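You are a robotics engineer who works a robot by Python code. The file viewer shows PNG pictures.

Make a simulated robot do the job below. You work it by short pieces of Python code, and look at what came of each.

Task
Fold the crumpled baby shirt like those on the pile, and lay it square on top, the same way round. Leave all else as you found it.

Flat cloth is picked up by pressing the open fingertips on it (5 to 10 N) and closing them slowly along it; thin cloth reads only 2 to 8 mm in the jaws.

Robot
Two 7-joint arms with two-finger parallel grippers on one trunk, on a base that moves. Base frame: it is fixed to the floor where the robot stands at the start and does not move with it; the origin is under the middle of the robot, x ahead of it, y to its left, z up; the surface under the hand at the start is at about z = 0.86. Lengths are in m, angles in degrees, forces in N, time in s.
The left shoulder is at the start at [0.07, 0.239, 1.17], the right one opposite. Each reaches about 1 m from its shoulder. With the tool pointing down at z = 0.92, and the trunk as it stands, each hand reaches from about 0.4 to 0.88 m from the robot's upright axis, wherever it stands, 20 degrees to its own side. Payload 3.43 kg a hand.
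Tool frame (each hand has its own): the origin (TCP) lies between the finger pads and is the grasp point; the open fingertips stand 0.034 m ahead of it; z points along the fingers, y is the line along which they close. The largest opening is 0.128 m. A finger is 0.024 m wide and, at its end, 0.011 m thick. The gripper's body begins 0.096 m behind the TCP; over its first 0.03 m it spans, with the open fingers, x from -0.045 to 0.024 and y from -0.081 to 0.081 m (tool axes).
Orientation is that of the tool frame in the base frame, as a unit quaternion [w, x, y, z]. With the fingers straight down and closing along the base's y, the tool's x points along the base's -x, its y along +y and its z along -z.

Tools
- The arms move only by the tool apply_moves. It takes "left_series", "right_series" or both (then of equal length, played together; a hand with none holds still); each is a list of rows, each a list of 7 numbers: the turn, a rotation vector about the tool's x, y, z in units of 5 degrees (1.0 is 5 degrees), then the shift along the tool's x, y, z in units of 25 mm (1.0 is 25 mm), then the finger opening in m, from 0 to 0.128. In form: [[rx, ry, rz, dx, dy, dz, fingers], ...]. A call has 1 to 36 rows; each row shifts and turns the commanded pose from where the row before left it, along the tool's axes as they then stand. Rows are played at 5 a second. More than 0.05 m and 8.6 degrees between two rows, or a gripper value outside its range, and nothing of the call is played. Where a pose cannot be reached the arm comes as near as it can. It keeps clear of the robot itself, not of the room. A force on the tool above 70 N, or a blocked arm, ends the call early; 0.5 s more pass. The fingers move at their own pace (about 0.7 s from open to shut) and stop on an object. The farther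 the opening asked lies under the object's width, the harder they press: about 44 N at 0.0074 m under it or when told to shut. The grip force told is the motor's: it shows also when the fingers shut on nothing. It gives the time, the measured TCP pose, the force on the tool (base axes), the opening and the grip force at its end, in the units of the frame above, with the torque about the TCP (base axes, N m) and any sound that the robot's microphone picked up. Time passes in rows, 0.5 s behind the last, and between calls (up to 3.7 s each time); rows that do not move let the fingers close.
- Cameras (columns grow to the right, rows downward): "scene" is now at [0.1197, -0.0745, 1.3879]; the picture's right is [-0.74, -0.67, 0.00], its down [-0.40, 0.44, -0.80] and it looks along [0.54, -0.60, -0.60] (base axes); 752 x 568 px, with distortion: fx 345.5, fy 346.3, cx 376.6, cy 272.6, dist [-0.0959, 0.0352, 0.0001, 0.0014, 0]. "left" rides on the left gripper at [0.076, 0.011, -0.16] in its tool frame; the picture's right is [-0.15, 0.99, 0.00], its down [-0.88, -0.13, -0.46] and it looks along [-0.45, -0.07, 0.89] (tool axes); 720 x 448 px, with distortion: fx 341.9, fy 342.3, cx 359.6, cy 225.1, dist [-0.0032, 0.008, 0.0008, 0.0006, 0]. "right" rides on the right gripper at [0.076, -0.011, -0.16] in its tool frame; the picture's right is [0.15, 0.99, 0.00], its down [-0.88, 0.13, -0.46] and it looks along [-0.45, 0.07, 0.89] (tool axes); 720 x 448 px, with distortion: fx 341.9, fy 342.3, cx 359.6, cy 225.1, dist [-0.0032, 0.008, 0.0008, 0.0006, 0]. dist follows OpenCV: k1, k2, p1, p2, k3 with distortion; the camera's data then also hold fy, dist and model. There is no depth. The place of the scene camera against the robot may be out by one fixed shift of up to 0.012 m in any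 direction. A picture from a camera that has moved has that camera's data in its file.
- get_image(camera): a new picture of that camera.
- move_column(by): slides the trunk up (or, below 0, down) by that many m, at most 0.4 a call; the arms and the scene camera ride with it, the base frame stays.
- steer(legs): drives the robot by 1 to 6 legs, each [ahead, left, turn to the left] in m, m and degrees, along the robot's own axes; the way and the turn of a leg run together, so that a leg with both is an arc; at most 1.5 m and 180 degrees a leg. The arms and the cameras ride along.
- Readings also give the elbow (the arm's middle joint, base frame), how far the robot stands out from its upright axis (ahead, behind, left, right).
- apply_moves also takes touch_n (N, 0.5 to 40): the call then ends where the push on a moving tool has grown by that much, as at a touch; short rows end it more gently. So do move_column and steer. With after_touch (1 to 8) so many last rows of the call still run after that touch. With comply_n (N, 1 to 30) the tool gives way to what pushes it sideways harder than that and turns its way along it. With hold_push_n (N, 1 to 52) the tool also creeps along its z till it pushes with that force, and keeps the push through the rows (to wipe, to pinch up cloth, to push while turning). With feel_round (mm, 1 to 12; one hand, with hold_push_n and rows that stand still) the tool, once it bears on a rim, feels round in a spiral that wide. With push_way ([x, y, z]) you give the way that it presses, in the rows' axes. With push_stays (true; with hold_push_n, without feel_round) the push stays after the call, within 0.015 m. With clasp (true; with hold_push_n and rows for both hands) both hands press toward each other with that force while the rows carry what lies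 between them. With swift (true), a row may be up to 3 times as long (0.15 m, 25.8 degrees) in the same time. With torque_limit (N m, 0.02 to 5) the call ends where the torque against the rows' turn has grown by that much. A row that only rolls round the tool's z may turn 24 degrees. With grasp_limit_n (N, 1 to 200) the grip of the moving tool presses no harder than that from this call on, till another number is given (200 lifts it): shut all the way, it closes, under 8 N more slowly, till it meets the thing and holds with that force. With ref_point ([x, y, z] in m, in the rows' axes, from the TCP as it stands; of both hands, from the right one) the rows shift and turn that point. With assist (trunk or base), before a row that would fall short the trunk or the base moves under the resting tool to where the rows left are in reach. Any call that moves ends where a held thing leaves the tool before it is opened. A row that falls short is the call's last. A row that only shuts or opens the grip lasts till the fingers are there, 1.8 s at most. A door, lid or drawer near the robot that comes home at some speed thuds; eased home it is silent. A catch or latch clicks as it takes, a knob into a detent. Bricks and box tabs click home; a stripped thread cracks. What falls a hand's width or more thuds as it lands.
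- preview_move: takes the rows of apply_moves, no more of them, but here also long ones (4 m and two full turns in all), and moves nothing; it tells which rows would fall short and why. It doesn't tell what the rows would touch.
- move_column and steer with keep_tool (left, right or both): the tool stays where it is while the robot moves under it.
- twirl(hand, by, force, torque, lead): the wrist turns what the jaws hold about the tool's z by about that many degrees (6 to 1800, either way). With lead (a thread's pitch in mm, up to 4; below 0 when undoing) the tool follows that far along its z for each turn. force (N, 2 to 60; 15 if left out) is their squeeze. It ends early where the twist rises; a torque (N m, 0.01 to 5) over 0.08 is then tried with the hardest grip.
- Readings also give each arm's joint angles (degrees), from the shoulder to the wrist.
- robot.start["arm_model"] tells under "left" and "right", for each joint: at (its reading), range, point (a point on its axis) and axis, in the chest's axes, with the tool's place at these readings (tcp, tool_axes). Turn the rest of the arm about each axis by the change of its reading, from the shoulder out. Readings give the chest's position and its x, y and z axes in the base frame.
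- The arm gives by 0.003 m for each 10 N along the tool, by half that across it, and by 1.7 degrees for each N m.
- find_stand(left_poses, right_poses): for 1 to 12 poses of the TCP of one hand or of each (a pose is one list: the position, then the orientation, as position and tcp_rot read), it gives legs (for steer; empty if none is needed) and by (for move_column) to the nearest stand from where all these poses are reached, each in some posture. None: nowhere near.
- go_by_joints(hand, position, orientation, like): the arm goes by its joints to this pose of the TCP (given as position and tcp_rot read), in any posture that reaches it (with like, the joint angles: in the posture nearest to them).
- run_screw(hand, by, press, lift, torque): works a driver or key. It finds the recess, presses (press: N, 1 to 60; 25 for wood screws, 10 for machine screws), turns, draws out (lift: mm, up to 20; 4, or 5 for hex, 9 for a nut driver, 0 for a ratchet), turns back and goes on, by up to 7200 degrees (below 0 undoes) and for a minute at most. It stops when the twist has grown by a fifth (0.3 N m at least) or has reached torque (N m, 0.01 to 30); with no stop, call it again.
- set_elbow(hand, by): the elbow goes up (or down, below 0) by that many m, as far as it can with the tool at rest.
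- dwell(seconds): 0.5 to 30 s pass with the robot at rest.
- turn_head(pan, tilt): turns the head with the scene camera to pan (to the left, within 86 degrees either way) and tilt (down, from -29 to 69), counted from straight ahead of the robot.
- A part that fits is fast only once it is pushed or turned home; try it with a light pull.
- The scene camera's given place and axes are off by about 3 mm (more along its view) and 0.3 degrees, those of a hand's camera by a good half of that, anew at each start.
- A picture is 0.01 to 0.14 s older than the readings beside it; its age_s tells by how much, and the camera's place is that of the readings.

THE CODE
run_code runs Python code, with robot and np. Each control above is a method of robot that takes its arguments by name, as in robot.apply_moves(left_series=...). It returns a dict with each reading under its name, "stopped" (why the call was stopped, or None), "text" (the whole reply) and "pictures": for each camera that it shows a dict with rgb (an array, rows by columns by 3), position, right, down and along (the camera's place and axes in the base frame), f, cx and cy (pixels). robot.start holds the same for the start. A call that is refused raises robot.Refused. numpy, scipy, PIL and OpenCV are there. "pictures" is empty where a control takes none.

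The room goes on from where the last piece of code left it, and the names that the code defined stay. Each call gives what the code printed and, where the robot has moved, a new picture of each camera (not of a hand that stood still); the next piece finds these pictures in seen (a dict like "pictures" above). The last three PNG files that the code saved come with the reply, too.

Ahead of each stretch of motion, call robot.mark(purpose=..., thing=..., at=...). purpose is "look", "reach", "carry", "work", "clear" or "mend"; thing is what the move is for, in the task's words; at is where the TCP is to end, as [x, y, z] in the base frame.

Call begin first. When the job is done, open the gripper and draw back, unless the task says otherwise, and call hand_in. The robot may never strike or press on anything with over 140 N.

Request:
begin()

```text
The code runs in /workdir/runs/start0.
time: 0.0
left_position: [0.5506, -0.0525, 1.0969]
left_tcp_rot: [-0.001, 0.0, 1.0, 0.002]
left_force: [-0.5, -0.1, 0.3]
left_wrist_torque: [0.02, 0.03, 0.01]
left_grip_width: 0.1281
left_grasp_force: 0.1
left_joint angles: [99.2, 8.4, -76.3, 92.2, -80.2, 104.4, -93.9]
left_elbow: [0.4905, 0.2713, 1.2486]
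right_position: [0.4233, -0.4541, 1.106]
right_tcp_rot: [-0.001, 0.0, 1.0, 0.001]
right_force: [-0.4, 1.3, -0.1]
right_wrist_torque: [-0.03, 0.04, 0.0]
right_grip_width: 0.1277
right_grasp_force: 0.2
right_joint angles: [-6.1, 117.3, 15.4, 120.5, -62.5, 83.2, -146.0]
right_elbow: [0.1237, -0.618, 1.3679]
trunk travel left (down, up): [-0.65, 0.29]
robot x, y, heading: [-0.0043, 0.0001, 0.2]
stands out: [0.598, 0.299, 0.336, 0.706]
chest position: [0.0035, -0.003, 1.1689]
chest axes: [[1.0, 0.0, -0.0035], [0.0, 1.0, 0.0019], [0.0035, -0.0019, 1.0]]
head pan, tilt: [-47.9, 36.4]
at 0 s; pictures: scene, right, left
```

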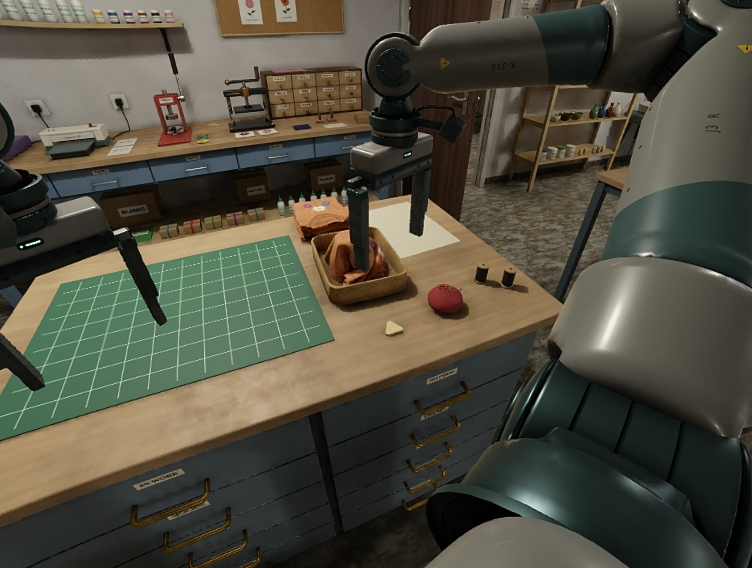

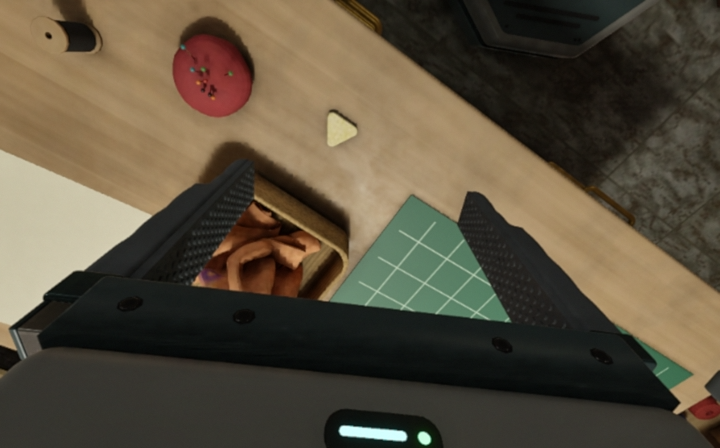

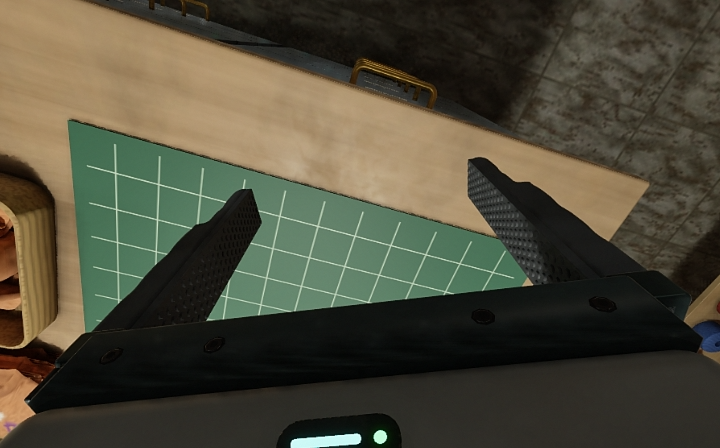

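```python
import numpy as np, cv2
from PIL import Image
from scipy.spatial.transform import Rotation as R
print(robot.start.keys())
P=robot.start['pictures']
for k,v in P.items():
    print(k,{a:(b if a!='rgb' else b.shape) for a,b in v.items()})
print(robot.start['arm_model'])
def crop(pic,box,s,name):
    im=Image.fromarray(pic['rgb']).crop(box)
    im=im.resize((int(im.width*s),int(im.height*s)),Image.LANCZOS); im.save(name)
crop(P['scene'],(270,170,470,330),5,'a.png')
print([m for m in dir(robot) if not m.startswith('_')])
```

```text
dict_keys(['stopped', 'text', 'time', 'left_position', 'left_tcp_rot', 'left_force', 'left_wrist_torque', 'left_grip_width', 'left_grasp_force', 'left_joint angles', 'left_elbow', 'right_position', 'right_tcp_rot', 'right_force', 'right_wrist_torque', 'right_grip_width', 'right_grasp_force', 'right_joint angles', 'right_elbow', 'trunk travel left (down, up)', 'robot x, y, heading', 'stands out', 'chest position', 'chest axes', 'head pan, tilt', 'pictures', 'arm_model'])
scene {'position': array([ 0.1197, -0.0745,  1.3879]), 'right': array([-0.7424, -0.67  ,  0.0013]), 'down': array([-0.4008,  0.4426, -0.8022]), 'along': array([ 0.5369, -0.596 , -0.5971]), 'f': 345.5, 'cx': 376.6, 'cy': 272.6, 'fy': 346.3, 'dist': array([-0.0959,  0.0352,  0.0001,  0.0014,  0.    ]), 'model': 'radial', 'age_s': 0.106, 'rgb': (568, 752, 3)}
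right {'position': array([ 0.3478, -0.4683,  1.2652]), 'right': array([-0.1482,  0.9889,  0.0027]), 'down': array([0.881 , 0.1308, 0.4547]), 'along': array([ 0.4493,  0.0698, -0.8906]), 'f': 341.9, 'cx': 359.6, 'cy': 225.1, 'fy': 342.3, 'dist': array([-0.0032,  0.008 ,  0.0008,  0.0006,  0.    ]), 'model': 'radial', 'age_s': 0.139, 'rgb': (448, 720, 3)}
left {'position': array([ 0.4738, -0.0441,  1.257 ]), 'right': array([1.483e-01, 9.889e-01, 6.000e-04]), 'down': array([ 0.8805, -0.1323,  0.4553]), 'along': array([ 0.4503, -0.0671, -0.8903]), 'f': 341.9, 'cx': 359.6, 'cy': 225.1, 'fy': 342.3, 'dist': array([-0.0032,  0.008 ,  0.0008,  0.0006,  0.    ]), 'model': 'radial', 'age_s': 0.129, 'rgb': (448, 720, 3)}
{'left': {'at': [99.15, 8.4, -76.3, 92.15, -80.22, 104.44, -93.92], 'range': [[-66.0, 170.0], [-23.0, 147.0], [-147.0, 147.0], [2.0, 144.0], [-164.0, 164.0], [-115.0, 115.0], [-172.0, 172.0]], 'point': [[0.066, 0.1655, 0.0003], [0.066, 0.2417, 0.0001], [0.1914, 0.2605, 0.0208], [0.4874, 0.273, 0.0773], [0.5264, 0.1726, 0.11], [0.5412, -0.0484, 0.1678], [0.5415, -0.0485, 0.1128]], 'axis': [[0.0, -1.0, 0.0019], [-0.1625, 0.0019, 0.9867], [-0.9761, -0.1463, -0.1605], [0.192, -0.2361, -0.9526], [-0.0647, 0.9655, -0.2524], [0.9976, 0.0684, 0.0057], [-0.0059, 0.0028, 1.0]], 'slides': [False, False, False, False, False, False, False], 'tcp': [0.5426, -0.049, -0.0682], 'tool_axes': [[-1.0, 0.0, -0.0059], [0.0, 1.0, -0.0028], [0.0059, -0.0028, -1.0]]}, 'right': {'at': [-6.09, 117.33, 15.37, 120.45, -62.46, 83.15, -146.05], 'range': [[-66.0, 170.0], [-23.0, 147.0], [-147.0, 147.0], [2.0, 144.0], [-164.0, 164.0], [-115.0, 115.0], [-172.0, 172.0]], 'point': [[0.066, -0.1611, 0.0009], [0.066, -0.2372, 0.001], [0.072, -0.3513, 0.06], [0.1182, -0.6134, 0.2018], [0.2246, -0.5766,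 0.2045], [0.4131, -0.4496, 0.1779], [0.4134, -0.4497, 0.1229]], 'axis': [[0.0, -1.0, 0.0019], [-0.9947, 0.0002, 0.1026], [0.0471, -0.8875, 0.4584], [-0.1757, 0.4444, 0.8784], [0.8238, 0.5549, -0.1159], [-0.5592, 0.829, -0.0049], [0.0055, -0.0022, -1.0]], 'slides': [False, False, False, False, False, False, False], 'tcp': [0.4144, -0.4501, -0.058], 'tool_axes': [[-1.0, -0.0008, -0.0055], [-0.0008, 1.0, -0.0022], [0.0055, -0.0022, -1.0]]}}
['Refused', 'start']
at 0 s; pictures: a.png
```

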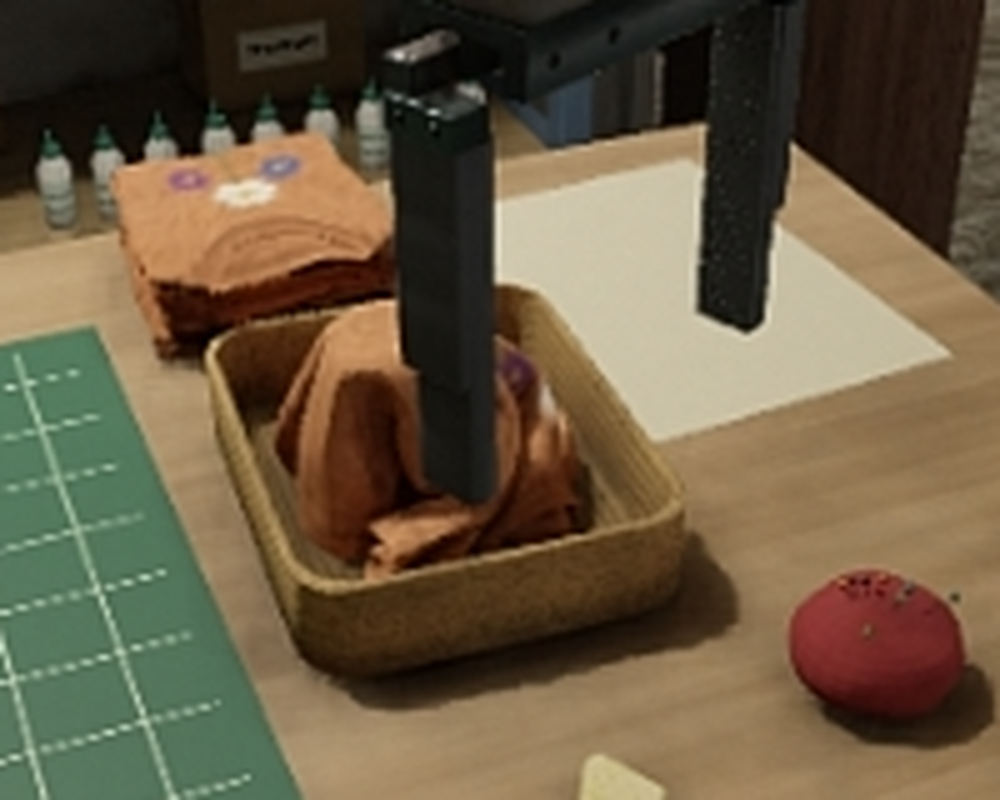

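```python
def Kof(p): return np.array([[p['f'],0,p['cx']],[0,p.get('fy',p['f']),p['cy']],[0,0,1.]])
def Rof(p): return np.array([p['right'],p['down'],p['along']],float)
def ray(p,u,v):
    xy=cv2.undistortPointsIter(np.array([[[u,v]]],float),Kof(p),np.array(p['dist'],float),None,None,(3,50,1e-9))[0,0]
    d=Rof(p).T@np.array([xy[0],xy[1],1.]); return d/np.linalg.norm(d)
def onz(p,u,v,z=0.86):
    d=ray(p,u,v); o=np.array(p['position'],float); return o+d*(z-o[2])/d[2]
def proj(p,X):
    X=np.atleast_2d(np.array(X,float)); c=(X-np.array(p['position']))@Rof(p).T
    x=c[:,0]/c[:,2]; y=c[:,1]/c[:,2]; k1,k2,p1,p2,k3=p['dist']; r2=x*x+y*y
    f=1+k1*r2+k2*r2**2+k3*r2**3
    xd=x*f+2*p1*x*y+p2*(r2+2*x*x); yd=y*f+p1*(r2+2*y*y)+2*p2*x*y
    uv=np.stack([p['f']*xd+p['cx'],p.get('fy',p['f'])*yd+p['cy']],1); uv[c[:,2]<=0.01]=-1e4
    return uv
def tri(obs):
    A=np.zeros((3,3));b=np.zeros(3)
    for p,u,v in obs:
        d=ray(p,u,v);M=np.eye(3)-np.outer(d,d);A+=M;b+=M@np.array(p['position'])
    X=np.linalg.solve(A,b)
    return X,[float(np.linalg.norm(np.cross(X-np.array(p['position']),ray(p,u,v)))) for p,u,v in obs]
def ortho(p,x0,x1,y0,y1,z=0.86,res=0.001,name='o.png',grid=0.05):
    # up = +x, left = +y
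    xs=np.arange(x1,x0,-res); ys=np.arange(y1,y0,-res)
    XX,YY=np.meshgrid(xs,ys,indexing='ij')
    uv=proj(p,np.stack([XX.ravel(),YY.ravel(),np.full(XX.size,z)],1)).astype(np.float32)
    im=cv2.remap(p['rgb'],uv[:,0].reshape(XX.shape),uv[:,1].reshape(XX.shape),cv2.INTER_CUBIC).copy()
    if grid:
        for x in np.arange(np.ceil(x0/grid)*grid,x1,grid):
            r=int(round((x1-x)/res)); cv2.putText(im,'%.2f'%x,(0,r),0,0.4,(255,255,0),1)
            for y in np.arange(np.ceil(y0/grid)*grid,y1,grid):
                c=int(round((y1-y)/res)); cv2.drawMarker(im,(c,r),(0,255,255),cv2.MARKER_CROSS,5,1)
        for y in np.arange(np.ceil(y0/grid)*grid,y1,grid):
            c=int(round((y1-y)/res)); cv2.putText(im,'%.2f'%y,(c-15,12),0,0.35,(255,255,0),1)
    if name: Image.fromarray(im).save(name)
    return im
ortho(P['scene'],0.1,1.1,-1.1,0.3,res=0.00125,name='a.png',grid=0.1)
S=P['scene']
print('mat corners',[onz(S,*uv).round(3) for uv in [(289,236),(334,340),(62,284)]])
print(tri([(S,334,340),(P['right'],412,194),(P['left'],68,120)]))
print(tri([(S,393,328),(P['right'],340,128)]))
```

```text
mat corners [array([ 0.913, -0.561,  0.86 ]), array([ 0.505, -0.373,  0.86 ]), array([ 1.169, -0.015,  0.86 ])]
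(array([ 0.49769627, -0.37441661,  0.86413012]), [0.005777309367079375, 0.003628124935364361, 0.00368211067221101])
(array([ 0.43179569, -0.47642892,  0.86539564]), [0.0028711004886260525, 0.0028711004886262364])
at 0 s; pictures: a.png
```

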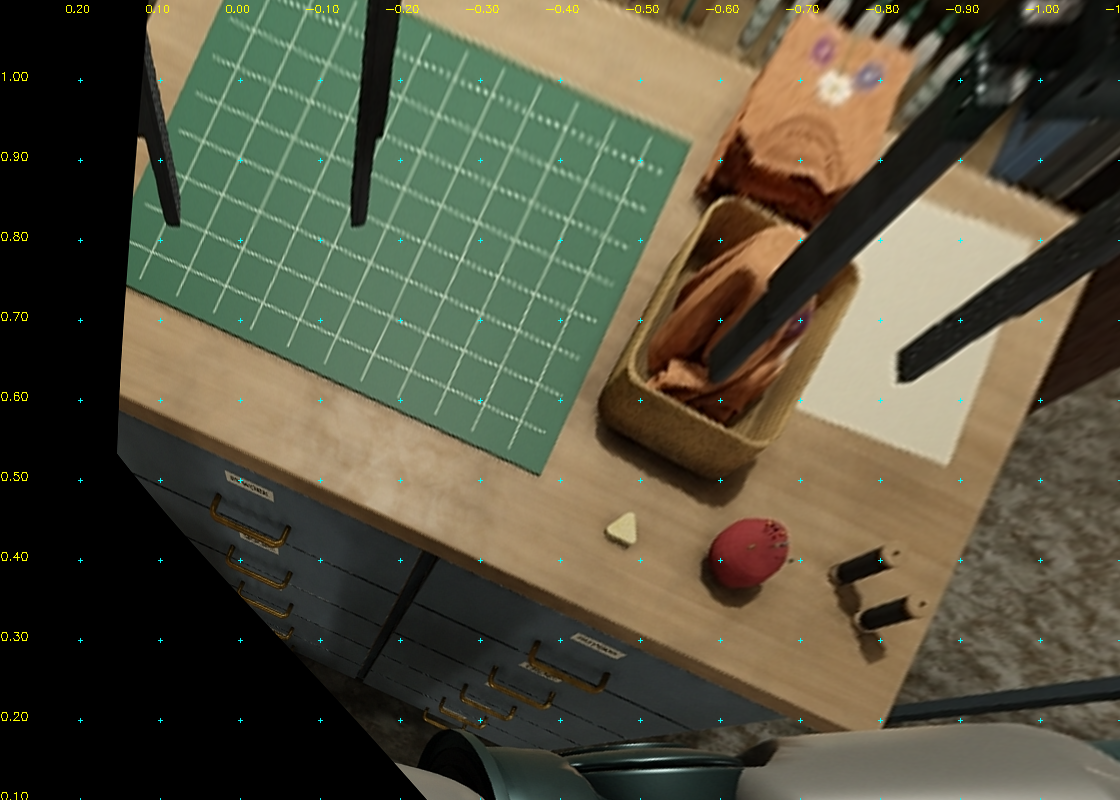

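```python
th=np.radians(-23.5)
def T(X,th=th):
    X=np.array(X);return np.array([X[0]*np.cos(th)+X[1]*np.sin(th),-X[0]*np.sin(th)+X[1]*np.cos(th),X[2]]).round(3)
Lc,Rc=P['left'],P['right']
for o in [[(S,210,497),(Lc,357,62)],[(S,135,518),(Lc,437,88)]]:
    X,e=tri(o);print('handle',X.round(3),T(X),e)
e=[onz(Lc,*uv) for uv in [(80,0),(300,72),(650,182)]]+[onz(Rc,*uv) for uv in [(335,0),(720,293)]]+[onz(S,560,313),onz(S,0,513)]
for x in e: print('edge',x.round(3),T(x))
for z in [0.05,0.15,0.25,0.35]:
    print(z,[onz(Rc,*uv,z).round(3) for uv in [(462,0),(480,47),(530,55),(650,0)]])
print('pile foot',onz(S,302,241),T(onz(S,302,241)))
for z in [0.89,0.90,0.91]:
    print(z,[T(onz(S,*uv,z)) for uv in [(292,204.4),(335,196.6),(301,227),(350,220)]])
print('basket',[T(onz(S,*uv,0.92)) for uv in [(311,239),(375,227),(407,272),(330,288)]])
print('far edge',[T(onz(S,*uv)) for uv in [(270,221),(411,195),(100,254)]])
crop(Rc,(400,0,720,120),3,'a.png'); crop(Rc,(170,150,400,320),4,'b.png'); crop(Lc,(0,150,150,448),3,'c.png')
```

```text
handle [ 0.487 -0.048  0.731] [0.466 0.15  0.731] [0.0014112395899039645, 0.0014112395899039754]
handle [0.535 0.054 0.753] [0.469 0.263 0.753] [0.0007820444558638387, 0.000782044455863863]
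edge [ 0.391 -0.307  0.86 ] [ 0.481 -0.125  0.86 ]
edge [ 0.485 -0.11   0.86 ] [0.488 0.093 0.86 ]
edge [0.669 0.286 0.86 ] [0.499 0.529 0.86 ]
edge [ 0.307 -0.498  0.86 ] [ 0.48  -0.335  0.86 ]
edge [0.585 0.104 0.86 ] [0.495 0.329 0.86 ]
edge [ 0.185 -0.766  0.86 ] [ 0.475 -0.629  0.86 ]
edge [0.609 0.151 0.86 ] [0.498 0.381 0.86 ]
0.05 [array([ 0.169, -0.183,  0.05 ]), array([ 0.281, -0.091,  0.05 ]), array([0.28 , 0.073, 0.05 ]), array([0.09, 0.37, 0.05])]
0.15 [array([ 0.184, -0.206,  0.15 ]), array([ 0.287, -0.122,  0.15 ]), array([0.285, 0.029, 0.15 ]), array([0.111, 0.301, 0.15 ])]
0.25 [array([ 0.198, -0.23 ,  0.25 ]), array([ 0.292, -0.153,  0.25 ]), array([ 0.291, -0.016,  0.25 ]), array([0.132, 0.232, 0.25 ])]
0.35 [array([ 0.213, -0.253,  0.35 ]), array([ 0.298, -0.184,  0.35 ]), array([ 0.296, -0.06 ,  0.35 ]), array([0.153, 0.163, 0.35 ])]
pile foot [ 0.86052033 -0.56945255  0.86      ] [ 1.016 -0.179  0.86 ]
0.89 [array([ 1.209, -0.198,  0.89 ]), array([ 1.207, -0.348,  0.89 ]), array([ 1.045, -0.187,  0.89 ]), array([ 1.025, -0.335,  0.89 ])]
0.9 [array([ 1.188, -0.195,  0.9  ]), array([ 1.185, -0.342,  0.9  ]), array([ 1.027, -0.184,  0.9  ]), array([ 1.007, -0.328,  0.9  ])]
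0.91 [array([ 1.166, -0.191,  0.91 ]), array([ 1.164, -0.335,  0.91 ]), array([ 1.009, -0.181,  0.91 ]), array([ 0.99 , -0.322,  0.91 ])]
basket [array([ 0.916, -0.185,  0.92 ]), array([ 0.905, -0.364,  0.92 ]), array([ 0.685, -0.345,  0.92 ]), array([ 0.702, -0.167,  0.92 ])]
far edge [array([ 1.182, -0.115,  0.86 ]), array([ 1.168, -0.628,  0.86 ]), array([1.201, 0.385, 0.86 ])]
at 0 s; pictures: a.png, b.png, c.png
```

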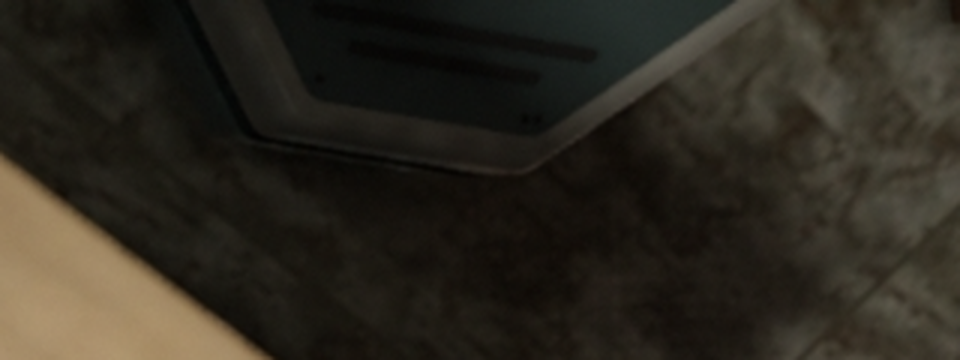

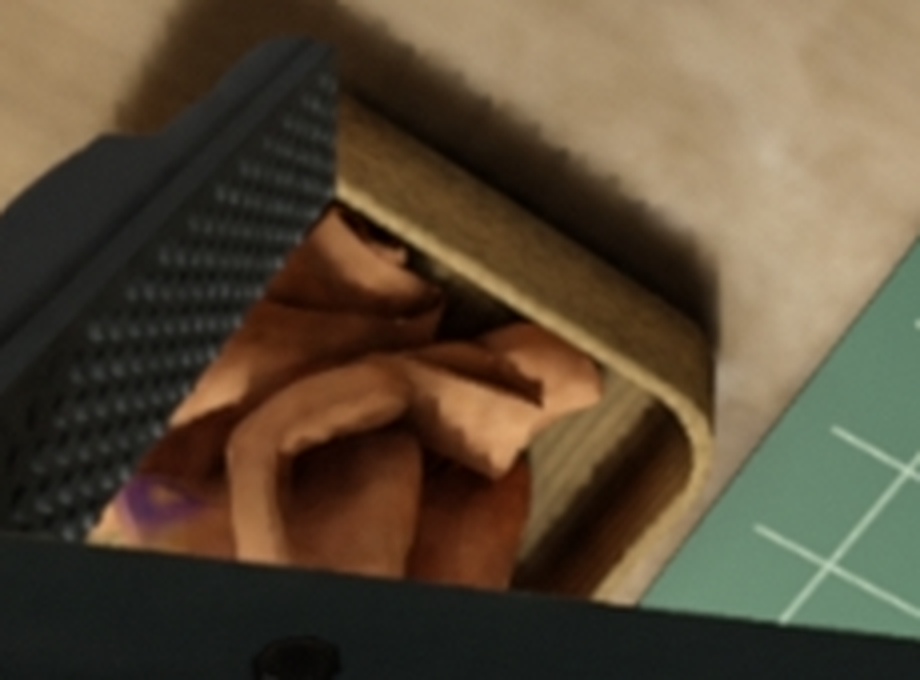

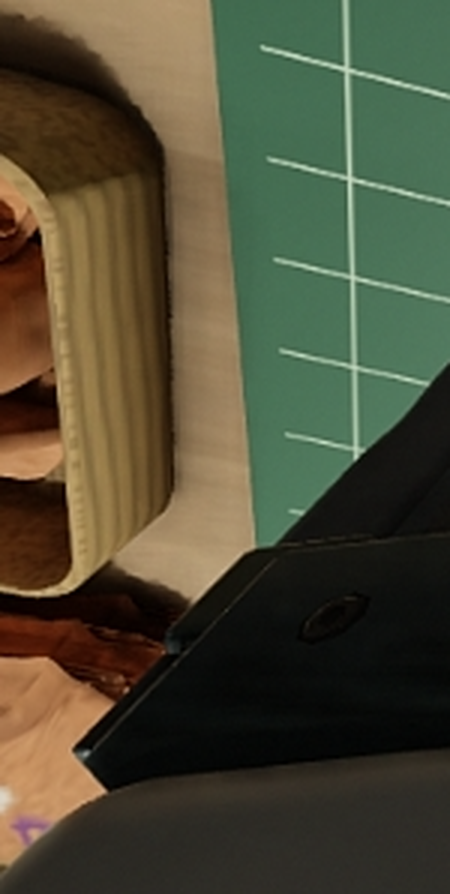

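```python
TH=np.radians(-24.8)
U=np.array([np.cos(TH),np.sin(TH),0]);W=np.array([-np.sin(TH),np.cos(TH),0]);Z=np.array([0,0,1.])
RT=np.stack([U,W,Z],1)   # table frame -> base frame
def B(p): return RT@np.array(p,float)
def T(p): return RT.T@np.array(p,float)
goal=B([0.12,0.12,0]); d=goal[:2]-np.array([-0.0043,0.0001])
a=np.radians(12.5-0.2); v=np.array([[np.cos(a),-np.sin(a)],[np.sin(a),np.cos(a)]])@d/0.992
print(v)
robot.mark(purpose='reach',thing='crumpled baby shirt',at=list(goal+B([0.427,-0.454,1.106])))
st=robot.steer(legs=[[float(v[0]),float(v[1]),-25.0]])
print(st['text'])
st=robot.turn_head(pan=-18,tilt=42)
print(st['text'])
```

```text
[0.14853919 0.09274304]
time: 2.1
left_position: [0.6409, -0.2245, 1.0975]
left_tcp_rot: [-0.002, 0.217, 0.976, 0.001]
left_force: [0.1, -0.7, -0.2]
left_wrist_torque: [0.02, 0.01, 0.02]
left_grip_width: 0.1281
left_grasp_force: 0.1
left_joint angles: [99.1, 8.4, -76.3, 92.1, -80.2, 104.5, -94.0]
left_elbow: [0.7244, 0.0957, 1.245]
right_position: [0.3549, -0.5341, 1.106]
right_tcp_rot: [-0.001, 0.217, 0.976, 0.001]
right_force: [-0.5, 0.0, -0.4]
right_wrist_torque: [0.01, 0.02, 0.01]
right_grip_width: 0.1277
right_grasp_force: 0.0
right_joint angles: [-6.2, 117.4, 15.4, 120.3, -62.3, 83.2, -146.1]
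right_elbow: [0.0156, -0.5548, 1.3687]
trunk travel left (down, up): [-0.65, 0.29]
robot x, y, heading: [0.1669, 0.0607, -25.1]
stands out: [0.599, 0.299, 0.336, 0.706]
chest position: [0.1664, 0.0541, 1.1689]
chest axes: [[0.9057, -0.424, -0.004], [0.424, 0.9057, 0.0018], [0.0029, -0.0033, 1.0]]
head pan, tilt: [-47.9, 36.5]
time: 3.5
left_position: [0.64, -0.224, 1.0971]
left_tcp_rot: [-0.001, 0.217, 0.976, 0.001]
left_force: [-1.2, -0.6, 0.9]
left_wrist_torque: [0.01, 0.0, -0.02]
left_grip_width: 0.1281
left_grasp_force: 0.0
left_joint angles: [99.2, 8.4, -76.3, 92.1, -80.2, 104.5, -93.9]
left_elbow: [0.7244, 0.0957, 1.245]
right_position: [0.3535, -0.5319, 1.1076]
right_tcp_rot: [0.0, 0.217, 0.976, 0.001]
right_force: [-0.3, -0.5, -0.4]
right_wrist_torque: [-0.01, 0.04, 0.03]
right_grip_width: 0.1277
right_grasp_force: 0.2
right_joint angles: [-6.1, 117.4, 15.4, 120.4, -62.4, 83.2, -146.1]
right_elbow: [0.0156, -0.5548, 1.3687]
trunk travel left (down, up): [-0.65, 0.29]
robot x, y, heading: [0.1669, 0.0608, -25.1]
stands out: [0.598, 0.299, 0.336, 0.706]
chest position: [0.1669, 0.0544, 1.1697]
chest axes: [[0.9057, -0.424, -0.0035], [0.424, 0.9057, 0.0019], [0.0023, -0.0032, 1.0]]
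head pan, tilt: [-18.0, 41.9]
at 3 s; pictures: scene, right, left
```

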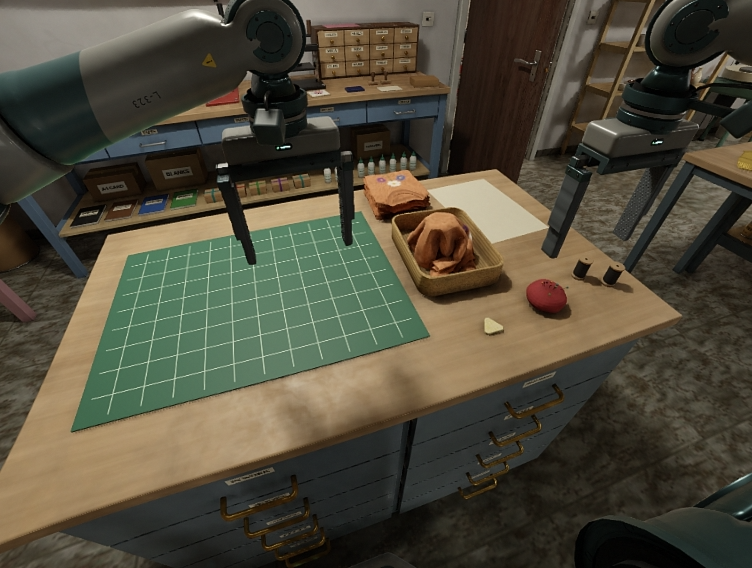

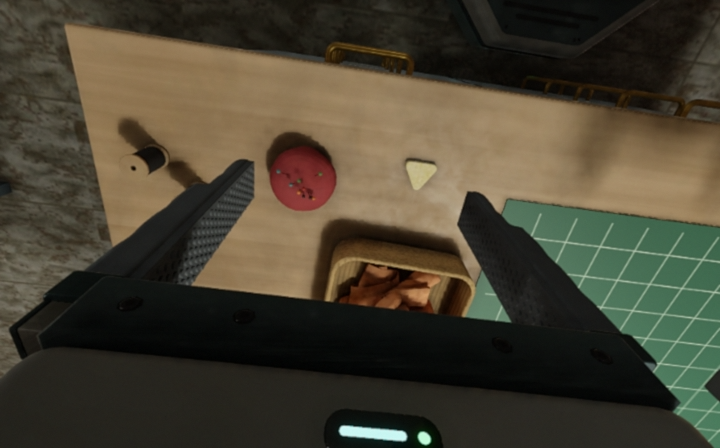

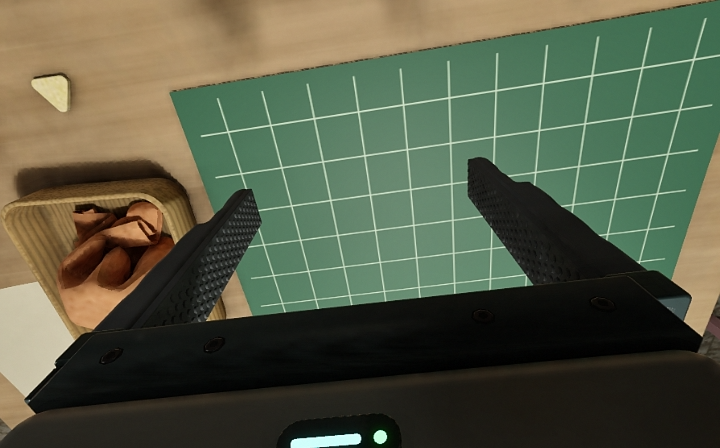

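```python
P1=dict(seen)
S1=P1['scene']
crop(S1,(345,160,515,305),6,'a.png'); crop(P1['left'],(0,160,220,350),4.5,'b.png'); crop(P1['right'],(310,220,490,330),5,'c.png')
print(S1['position'],T(S1['position']))
for uv in [(429,336),(72,430),(359,212),(128,255)]: print('mat',T(onz(S1,*uv)).round(3))
X,e=tri([(S1,429,336),(P1['right'],507,198),(P1['left'],170,91)]);print(T(X),e)
X,e=tri([(P1['right'],507,198),(P1['left'],170,91),(P['right'],412,194),(P['left'],68,120)]);print(T(X),e)
```

```text
[ 0.2807 -0.0314  1.3789] [0.26798393 0.08923599 1.3789    ]
mat [ 0.615 -0.128  0.86 ]
mat [0.616 0.476 0.86 ]
mat [ 1.067 -0.122  0.86 ]
mat [1.07  0.479 0.86 ]
[ 0.61090045 -0.132078    0.85963151] [0.005709578518313355, 0.003175059447477338, 0.003202243201119285]
[ 0.60871138 -0.13489786  0.8609807 ] [0.0009341417000533329, 0.0008412467519514303, 0.0020504240981411397, 0.0017304906111255786]
at 3 s; pictures: a.png, b.png, c.png
```

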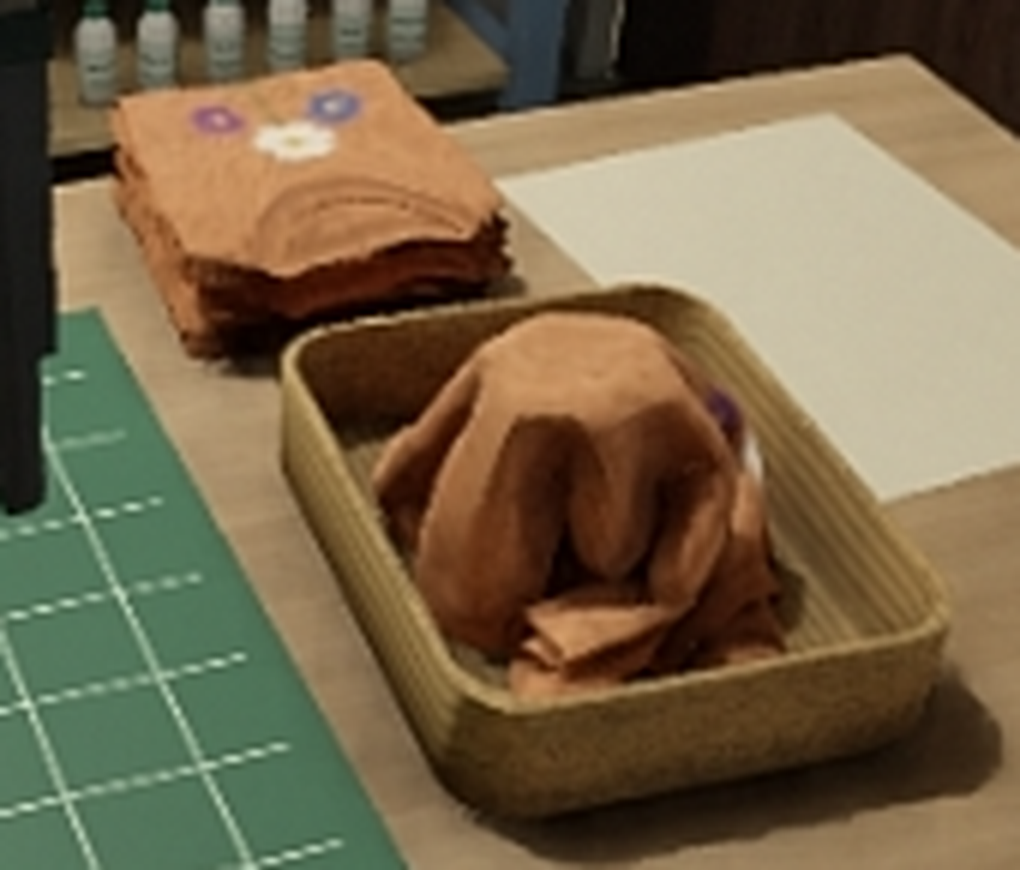

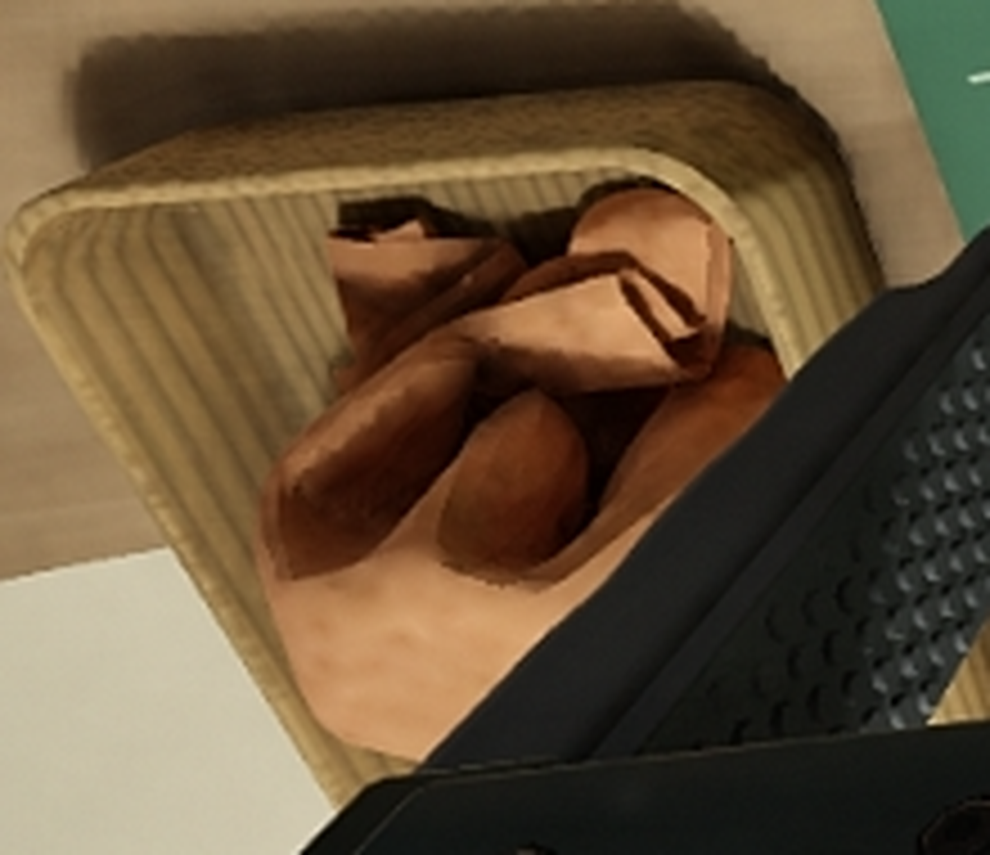

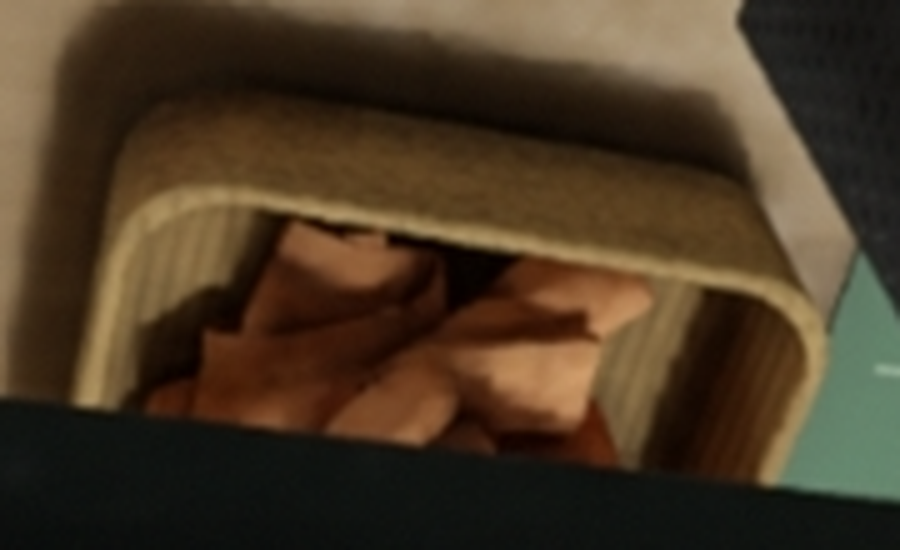

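```python
def tt(obs,n=''):
    X,e=tri(obs); print(n,T(X).round(4),np.round(e,4)); return T(X)
L1,R1=P1['left'],P1['right']
tt([(L1,137.3,220.6),(R1,428.9,287.5),(S1,438.7,270.3)],'A')
tt([(L1,151.7,241.7),(R1,426.5,305.1),(S1,431.7,261.2)],'B')
tt([(L1,97.5,232),(R1,394,288.5),(S1,454,260)],'root')
tt([(L1,73,212.5),(R1,367.3,264.3)],'C')
tt([(L1,119,246.5),(S1,447,256)],'lobe')
tt([(L1,62,283),(S1,465.5,237)],'dome R')
tt([(L1,4,214),(R1,334,262),(S1,502,263)],'rim near right')
tt([(L1,158,199),(R1,470,279),(S1,425,276)],'rim near left')
for n,a,b in [('white',(318.5,208.1),(393.5,182.8)),('purple',(307.1,205.5),(380.8,179.5)),('blue',(325.7,202.7),(400.3,177))]:
    tt([(S,*a),(S1,*b)],n)
for z in (0.895,0.905):
    print(z,[T(onz(S1,345+x/6-.5,160+y/6-.5,z)).round(3) for x,y in [(113,98),(382,60),(503,205),(190,257),(290,275),(472,238)]])
print('foot',T(onz(S1,345+190/6-.5,160+355/6-.5,0.86)),T(onz(S1,345+512/6-.5,160+275/6-.5,0.86)))

def q2R(q): return R.from_quat([q[1],q[2],q[3],q[0]]).as_matrix()
def R2q(M):
    q=R.from_matrix(M).as_quat(); return [float(q[3]),float(q[0]),float(q[1]),float(q[2])]
def ori(z,y):
    z=np.array(z,float);z/=np.linalg.norm(z);y=np.array(y,float);y-=z*(y@z);y/=np.linalg.norm(y)
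    return np.stack([np.cross(y,z),y,z],1)
def down(yaw=0,pitch=0,roll=0):
    # table frame; pitch>0: fingers lean to point ahead (of the yawed hand); roll>0: fingers point to the left
    return (R.from_euler('z',yaw,degrees=True)*R.from_euler('y',-pitch,degrees=True)*R.from_euler('x',roll,degrees=True)).as_matrix()@ori([0,0,-1],[0,1,0])
G={'left':0.128,'right':0.128}
def pose(h): return T(st[h+'_position']),RT.T@q2R(st[h+'_tcp_rot'])
from scipy.spatial.transform import Slerp
from scipy.interpolate import PchipInterpolator
def rows_from(h,ps,Rs,gs,start=None):
    p,M=start if start else pose(h); out=[]
    for p2,M2,g in zip(ps,Rs,gs):
        r=R.from_matrix(M.T@M2).as_rotvec(degrees=True)/5; d=M.T@(p2-p)/0.025
        out.append([float(x) for x in (*r,*d,min(max(g,0),0.128))]); p,M=p2,M2
    return out
def path(h,wps,start=None):
    # wps: (row number, position, rotation or None, grip or None); smooth through them
    p0,M0=start if start else pose(h)
    ks=[0];ps=[p0];Ms=[M0];gs=[G[h]]
    for k,p,M,g in wps:
        ks.append(k);ps.append(ps[-1] if p is None else np.array(p,float));Ms.append(Ms[-1] if M is None else M);gs.append(gs[-1] if g is None else g)
    t=np.arange(1,ks[-1]+1)
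    pp=PchipInterpolator(ks,np.array(ps))(t) if len(ks)>2 else ps[0]+np.outer((lambda s:0.5*s+0.5*(3*s*s-2*s**3))(t/ks[-1]),ps[1]-ps[0])
    MM=Slerp(ks,R.from_matrix(np.array(Ms)))(t).as_matrix()
    return rows_from(h,pp,MM,np.interp(t,ks,gs),(p0,M0))
def chk(rows):
    a=np.array(rows); return (round(np.linalg.norm(a[:,:3],axis=1).max()*5,1),round(np.linalg.norm(a[:,3:6],axis=1).max()*.025,3))
def show():
    for h in ('left','right'):
        p,M=pose(h); print(h,p.round(4),'z',M[:,2].round(2),'y',M[:,1].round(2),'F',T(st[h+'_force']).round(1),'w',st[h+'_grip_width'],'gf',st[h+'_grasp_force'],'q',st[h+'_joint angles'],'el',T(st[h+'_elbow']).round(2))
    print('t',st['time'],'stopped',st['stopped'],'chest',T(st['chest position']).round(3))
def play(l=None,r=None,**kw):
    global st
    a={}
    n=max(len(l or []),len(r or []))
    if l: a['left_series']=l+[[0,0,0,0,0,0,l[-1][6]]]*(n-len(l))
    if r: a['right_series']=r+[[0,0,0,0,0,0,r[-1][6]]]*(n-len(r))
    st=robot.apply_moves(**a,**kw)
    if l: G['left']=l[-1][6]
    if r: G['right']=r[-1][6]
    show()
    extra=[x for x in st['text'].split('\n') if not x.startswith(('left_','right_','time','trunk t','robot x','stands','chest','head'))]
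    if extra: print(extra)
    return st
def prev(l=None,r=None):
    a={}
    n=max(len(l or []),len(r or []))
    if l: a['left_series']=l+[[0,0,0,0,0,0,l[-1][6]]]*(n-len(l)); print('L',len(l),chk(l))
    if r: a['right_series']=r+[[0,0,0,0,0,0,r[-1][6]]]*(n-len(r)); print('R',len(r),chk(r))
    print(robot.preview_move(**a)['text'])
def mark(purpose,thing,at): robot.mark(purpose=purpose,thing=thing,at=[float(x) for x in B(at)])
show()
```

```text
A [ 0.741  -0.2104  0.8919] [0.0032 0.0029 0.0055]
B [ 0.7711 -0.207   0.8923] [0.0025 0.0029 0.005 ]
root [ 0.7475 -0.2555  0.8993] [0.0061 0.007  0.0119]
C [ 0.7235 -0.2993  0.8756] [0.0004 0.0004]
lobe [ 0.7586 -0.23    0.915 ] [0.0006 0.0006]
dome R [ 0.7758 -0.2804  0.946 ] [0.0047 0.0047]
rim near right [ 0.7064 -0.342   0.9067] [0.0039 0.0029 0.0059]
rim near left [ 0.7135 -0.1652  0.9075] [0.0023 0.0062 0.0079]
white [ 1.0887 -0.2308  0.9206] [0.0003 0.0003]
purple [ 1.1124 -0.2014  0.9243] [0. 0.]
blue [ 1.114  -0.261   0.9217] [0.0001 0.0001]
0.895 [array([ 1.207, -0.177,  0.895]), array([ 1.204, -0.324,  0.895]), array([ 1.044, -0.32 ,  0.895]), array([ 1.045, -0.165,  0.895]), array([ 1.016, -0.203,  0.895]), array([ 1.021, -0.293,  0.895])]
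0.905 [array([ 1.187, -0.172,  0.905]), array([ 1.185, -0.315,  0.905]), array([ 1.028, -0.311,  0.905]), array([ 1.029, -0.16 ,  0.905]), array([ 1.001, -0.197,  0.905]), array([ 1.005, -0.286,  0.905])]
foot [ 1.01989261 -0.15718539  0.86      ] [ 1.03765007 -0.32513513  0.86      ]
left [0.6749 0.0651 1.0971] z [-0.  0. -1.] y [0. 1. 0.] F [-0.8 -1.   0.9] w 0.1281 gf 0.0 q [99.2, 8.4, -76.3, 92.1, -80.2, 104.5, -93.9] el [0.62 0.39 1.25]
right [ 0.544  -0.3346  1.1076] z [-0.  0. -1.] y [0. 1. 0.] F [-0.1 -0.6 -0.4] w 0.1277 gf 0.2 q [-6.1, 117.4, 15.4, 120.4, -62.4, 83.2, -146.1] el [ 0.25 -0.5   1.37]
t 3.5 stopped None chest [0.129 0.119 1.17 ]
at 3 s; pictures: none, as the robot has not moved
```

```python
CAM={}
for h in ('left','right'):
    M=q2R(st[h+'_tcp_rot']);p=np.array(st[h+'_position']);c=P1[h]
    CAM[h]=(M.T@(c['position']-p),Rof(c)@M,c)
def fakecam(h,p,M):
    M=RT@M;p=B(p);o,Rc_,c=CAM[h];d=dict(c);A=Rc_@M.T
    d.update(position=p+M@o,right=A[0],down=A[1],along=A[2]);return d
pile=[(1.185,-0.172,0.905),(1.185,-0.315,0.905),(1.02,-0.311,0.905),(1.02,-0.16,0.905),(0.755,-0.21,0.89)]
for p,M in [((0.755,-0.24,1.08),down(-90)),((0.755,-0.24,1.09),down(-60,8)),((0.75,-0.24,1.09),down(-60,0)),((0.755,-0.24,1.09),down(-75,0,12))]:
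    print(proj(fakecam('right',p,M),[B(x) for x in pile]).round(0).tolist())
r=path('right',[(12,(0.755,-0.24,1.08),down(-75,0,12),0.06)])
prev(r=r)
```

```text
[[822.0, 133.0], [723.0, 259.0], [587.0, 237.0], [661.0, 94.0], [366.0, 104.0]]
[[657.0, 279.0], [559.0, 333.0], [488.0, 280.0], [595.0, 204.0], [385.0, 80.0]]
[[660.0, 307.0], [566.0, 369.0], [490.0, 311.0], [591.0, 230.0], [384.0, 112.0]]
[[637.0, 198.0], [572.0, 281.0], [490.0, 253.0], [559.0, 148.0], [332.0, 99.0]]
R 12 (np.float64(6.3), np.float64(0.024))
every row is in reach
at 3 s; pictures: scene
```

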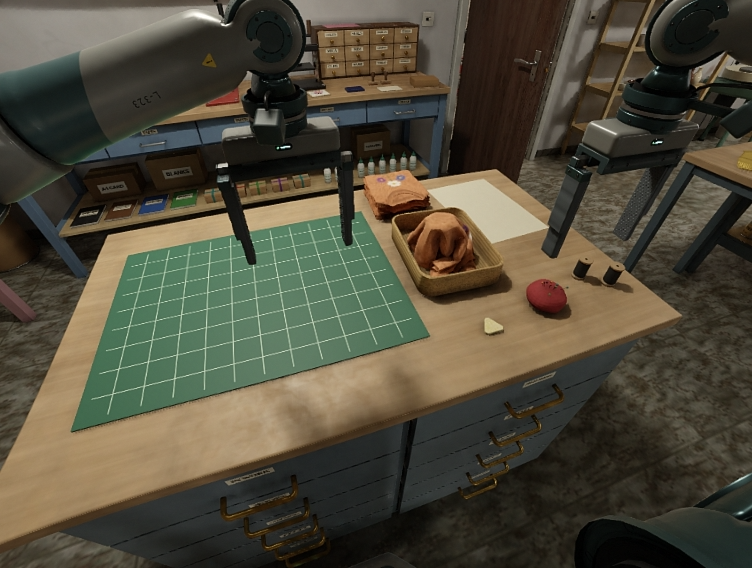

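```python
mark('reach','crumpled baby shirt',(0.755,-0.225,1.06))
play(r=path('right',[(12,(0.755,-0.225,1.06),down(-75,0,12),0.05)]))
P2=st['pictures']
crop(P2['right'],(200,0,720,300),2.4,'a.png')
```

```text
left [0.6749 0.0651 1.0971] z [-0.  0. -1.] y [0. 1. 0.] F [-0.6  0.8  0.2] w 0.1281 gf 0.0 q [99.3, 8.3, -76.3, 92.2, -80.1, 104.6, -93.8] el [0.62 0.39 1.25]
right [ 0.7551 -0.2243  1.0615] z [ 0.2   0.06 -0.98] y [0.94 0.25 0.21] F [-1.1 -0.2  0. ] w 0.05 gf 0.1 q [-40.2, 137.5, 33.4, 102.1, -62.7, 57.0, -67.9] el [ 0.43 -0.4   1.4 ]
t 7.1 stopped None chest [0.13  0.12  1.168]
["right joints allow a turn about the tool's z of: [250.0, -110.0]"]
Traceback (most recent call last):
  File "code8", line 5, in <module>
    crop(P2['right'],(200,0,720,300),2.4,'a.png')
         ~~^^^^^^^^^
KeyError: 'right'
at 7 s; pictures: scene, right
```

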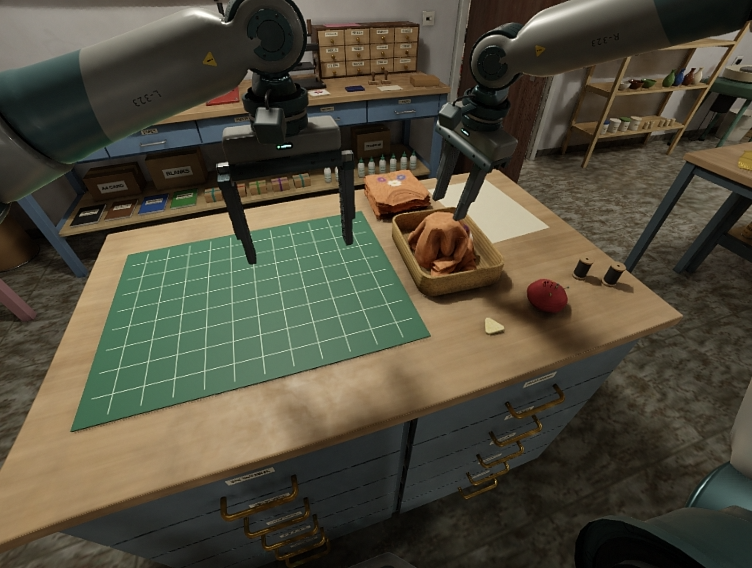

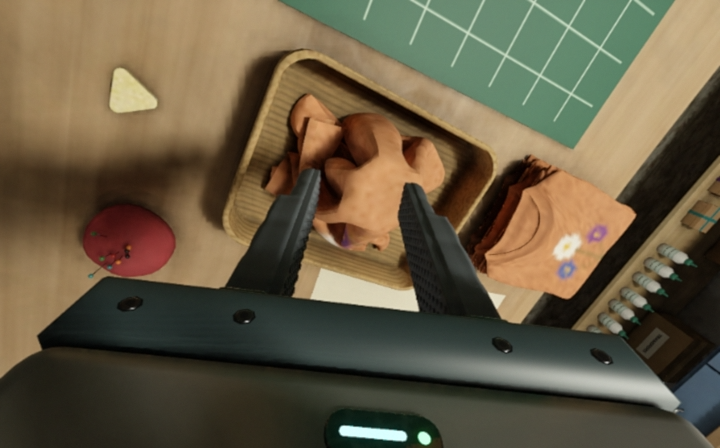

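```python
P2=dict(seen);R2=P2['right']
crop(R2,(240,60,460,270),4.5,'a.png');crop(R2,(460,140,650,310),5.5,'b.png')
fl=[tt([(S,*a),(S1,*b),(R2,*c)],n) for n,a,b,c in [('white',(318.5,208.1),(393.5,182.8),(567,247)),('purple',(307.1,205.5),(380.8,179.5),(597,233)),('blue',(325.7,202.7),(400.3,177),(567,269))]]
def orthoT(p,u0,u1,w0,w1,z=0.862,res=0.0006,name='o.png',grid=0.05):
    q=dict(p);q['position']=T(p['position'])
    for k in ('right','down','along'): q[k]=T(p[k])
    return ortho(q,u0,u1,w0,w1,z,res,name,grid)
orthoT(R2,0.95,1.22,-0.38,-0.10,z=np.mean([f[2] for f in fl]),res=0.0003,name='c.png')
```

```text
white [ 1.0889 -0.2353  0.9178] [0.0048 0.0045 0.0092]
purple [ 1.1184 -0.2069  0.918 ] [0.0051 0.0039 0.009 ]
blue [ 1.104  -0.2616  0.9244] [0.0033 0.0047 0.008 ]
at 7 s; pictures: a.png, b.png, c.png
```

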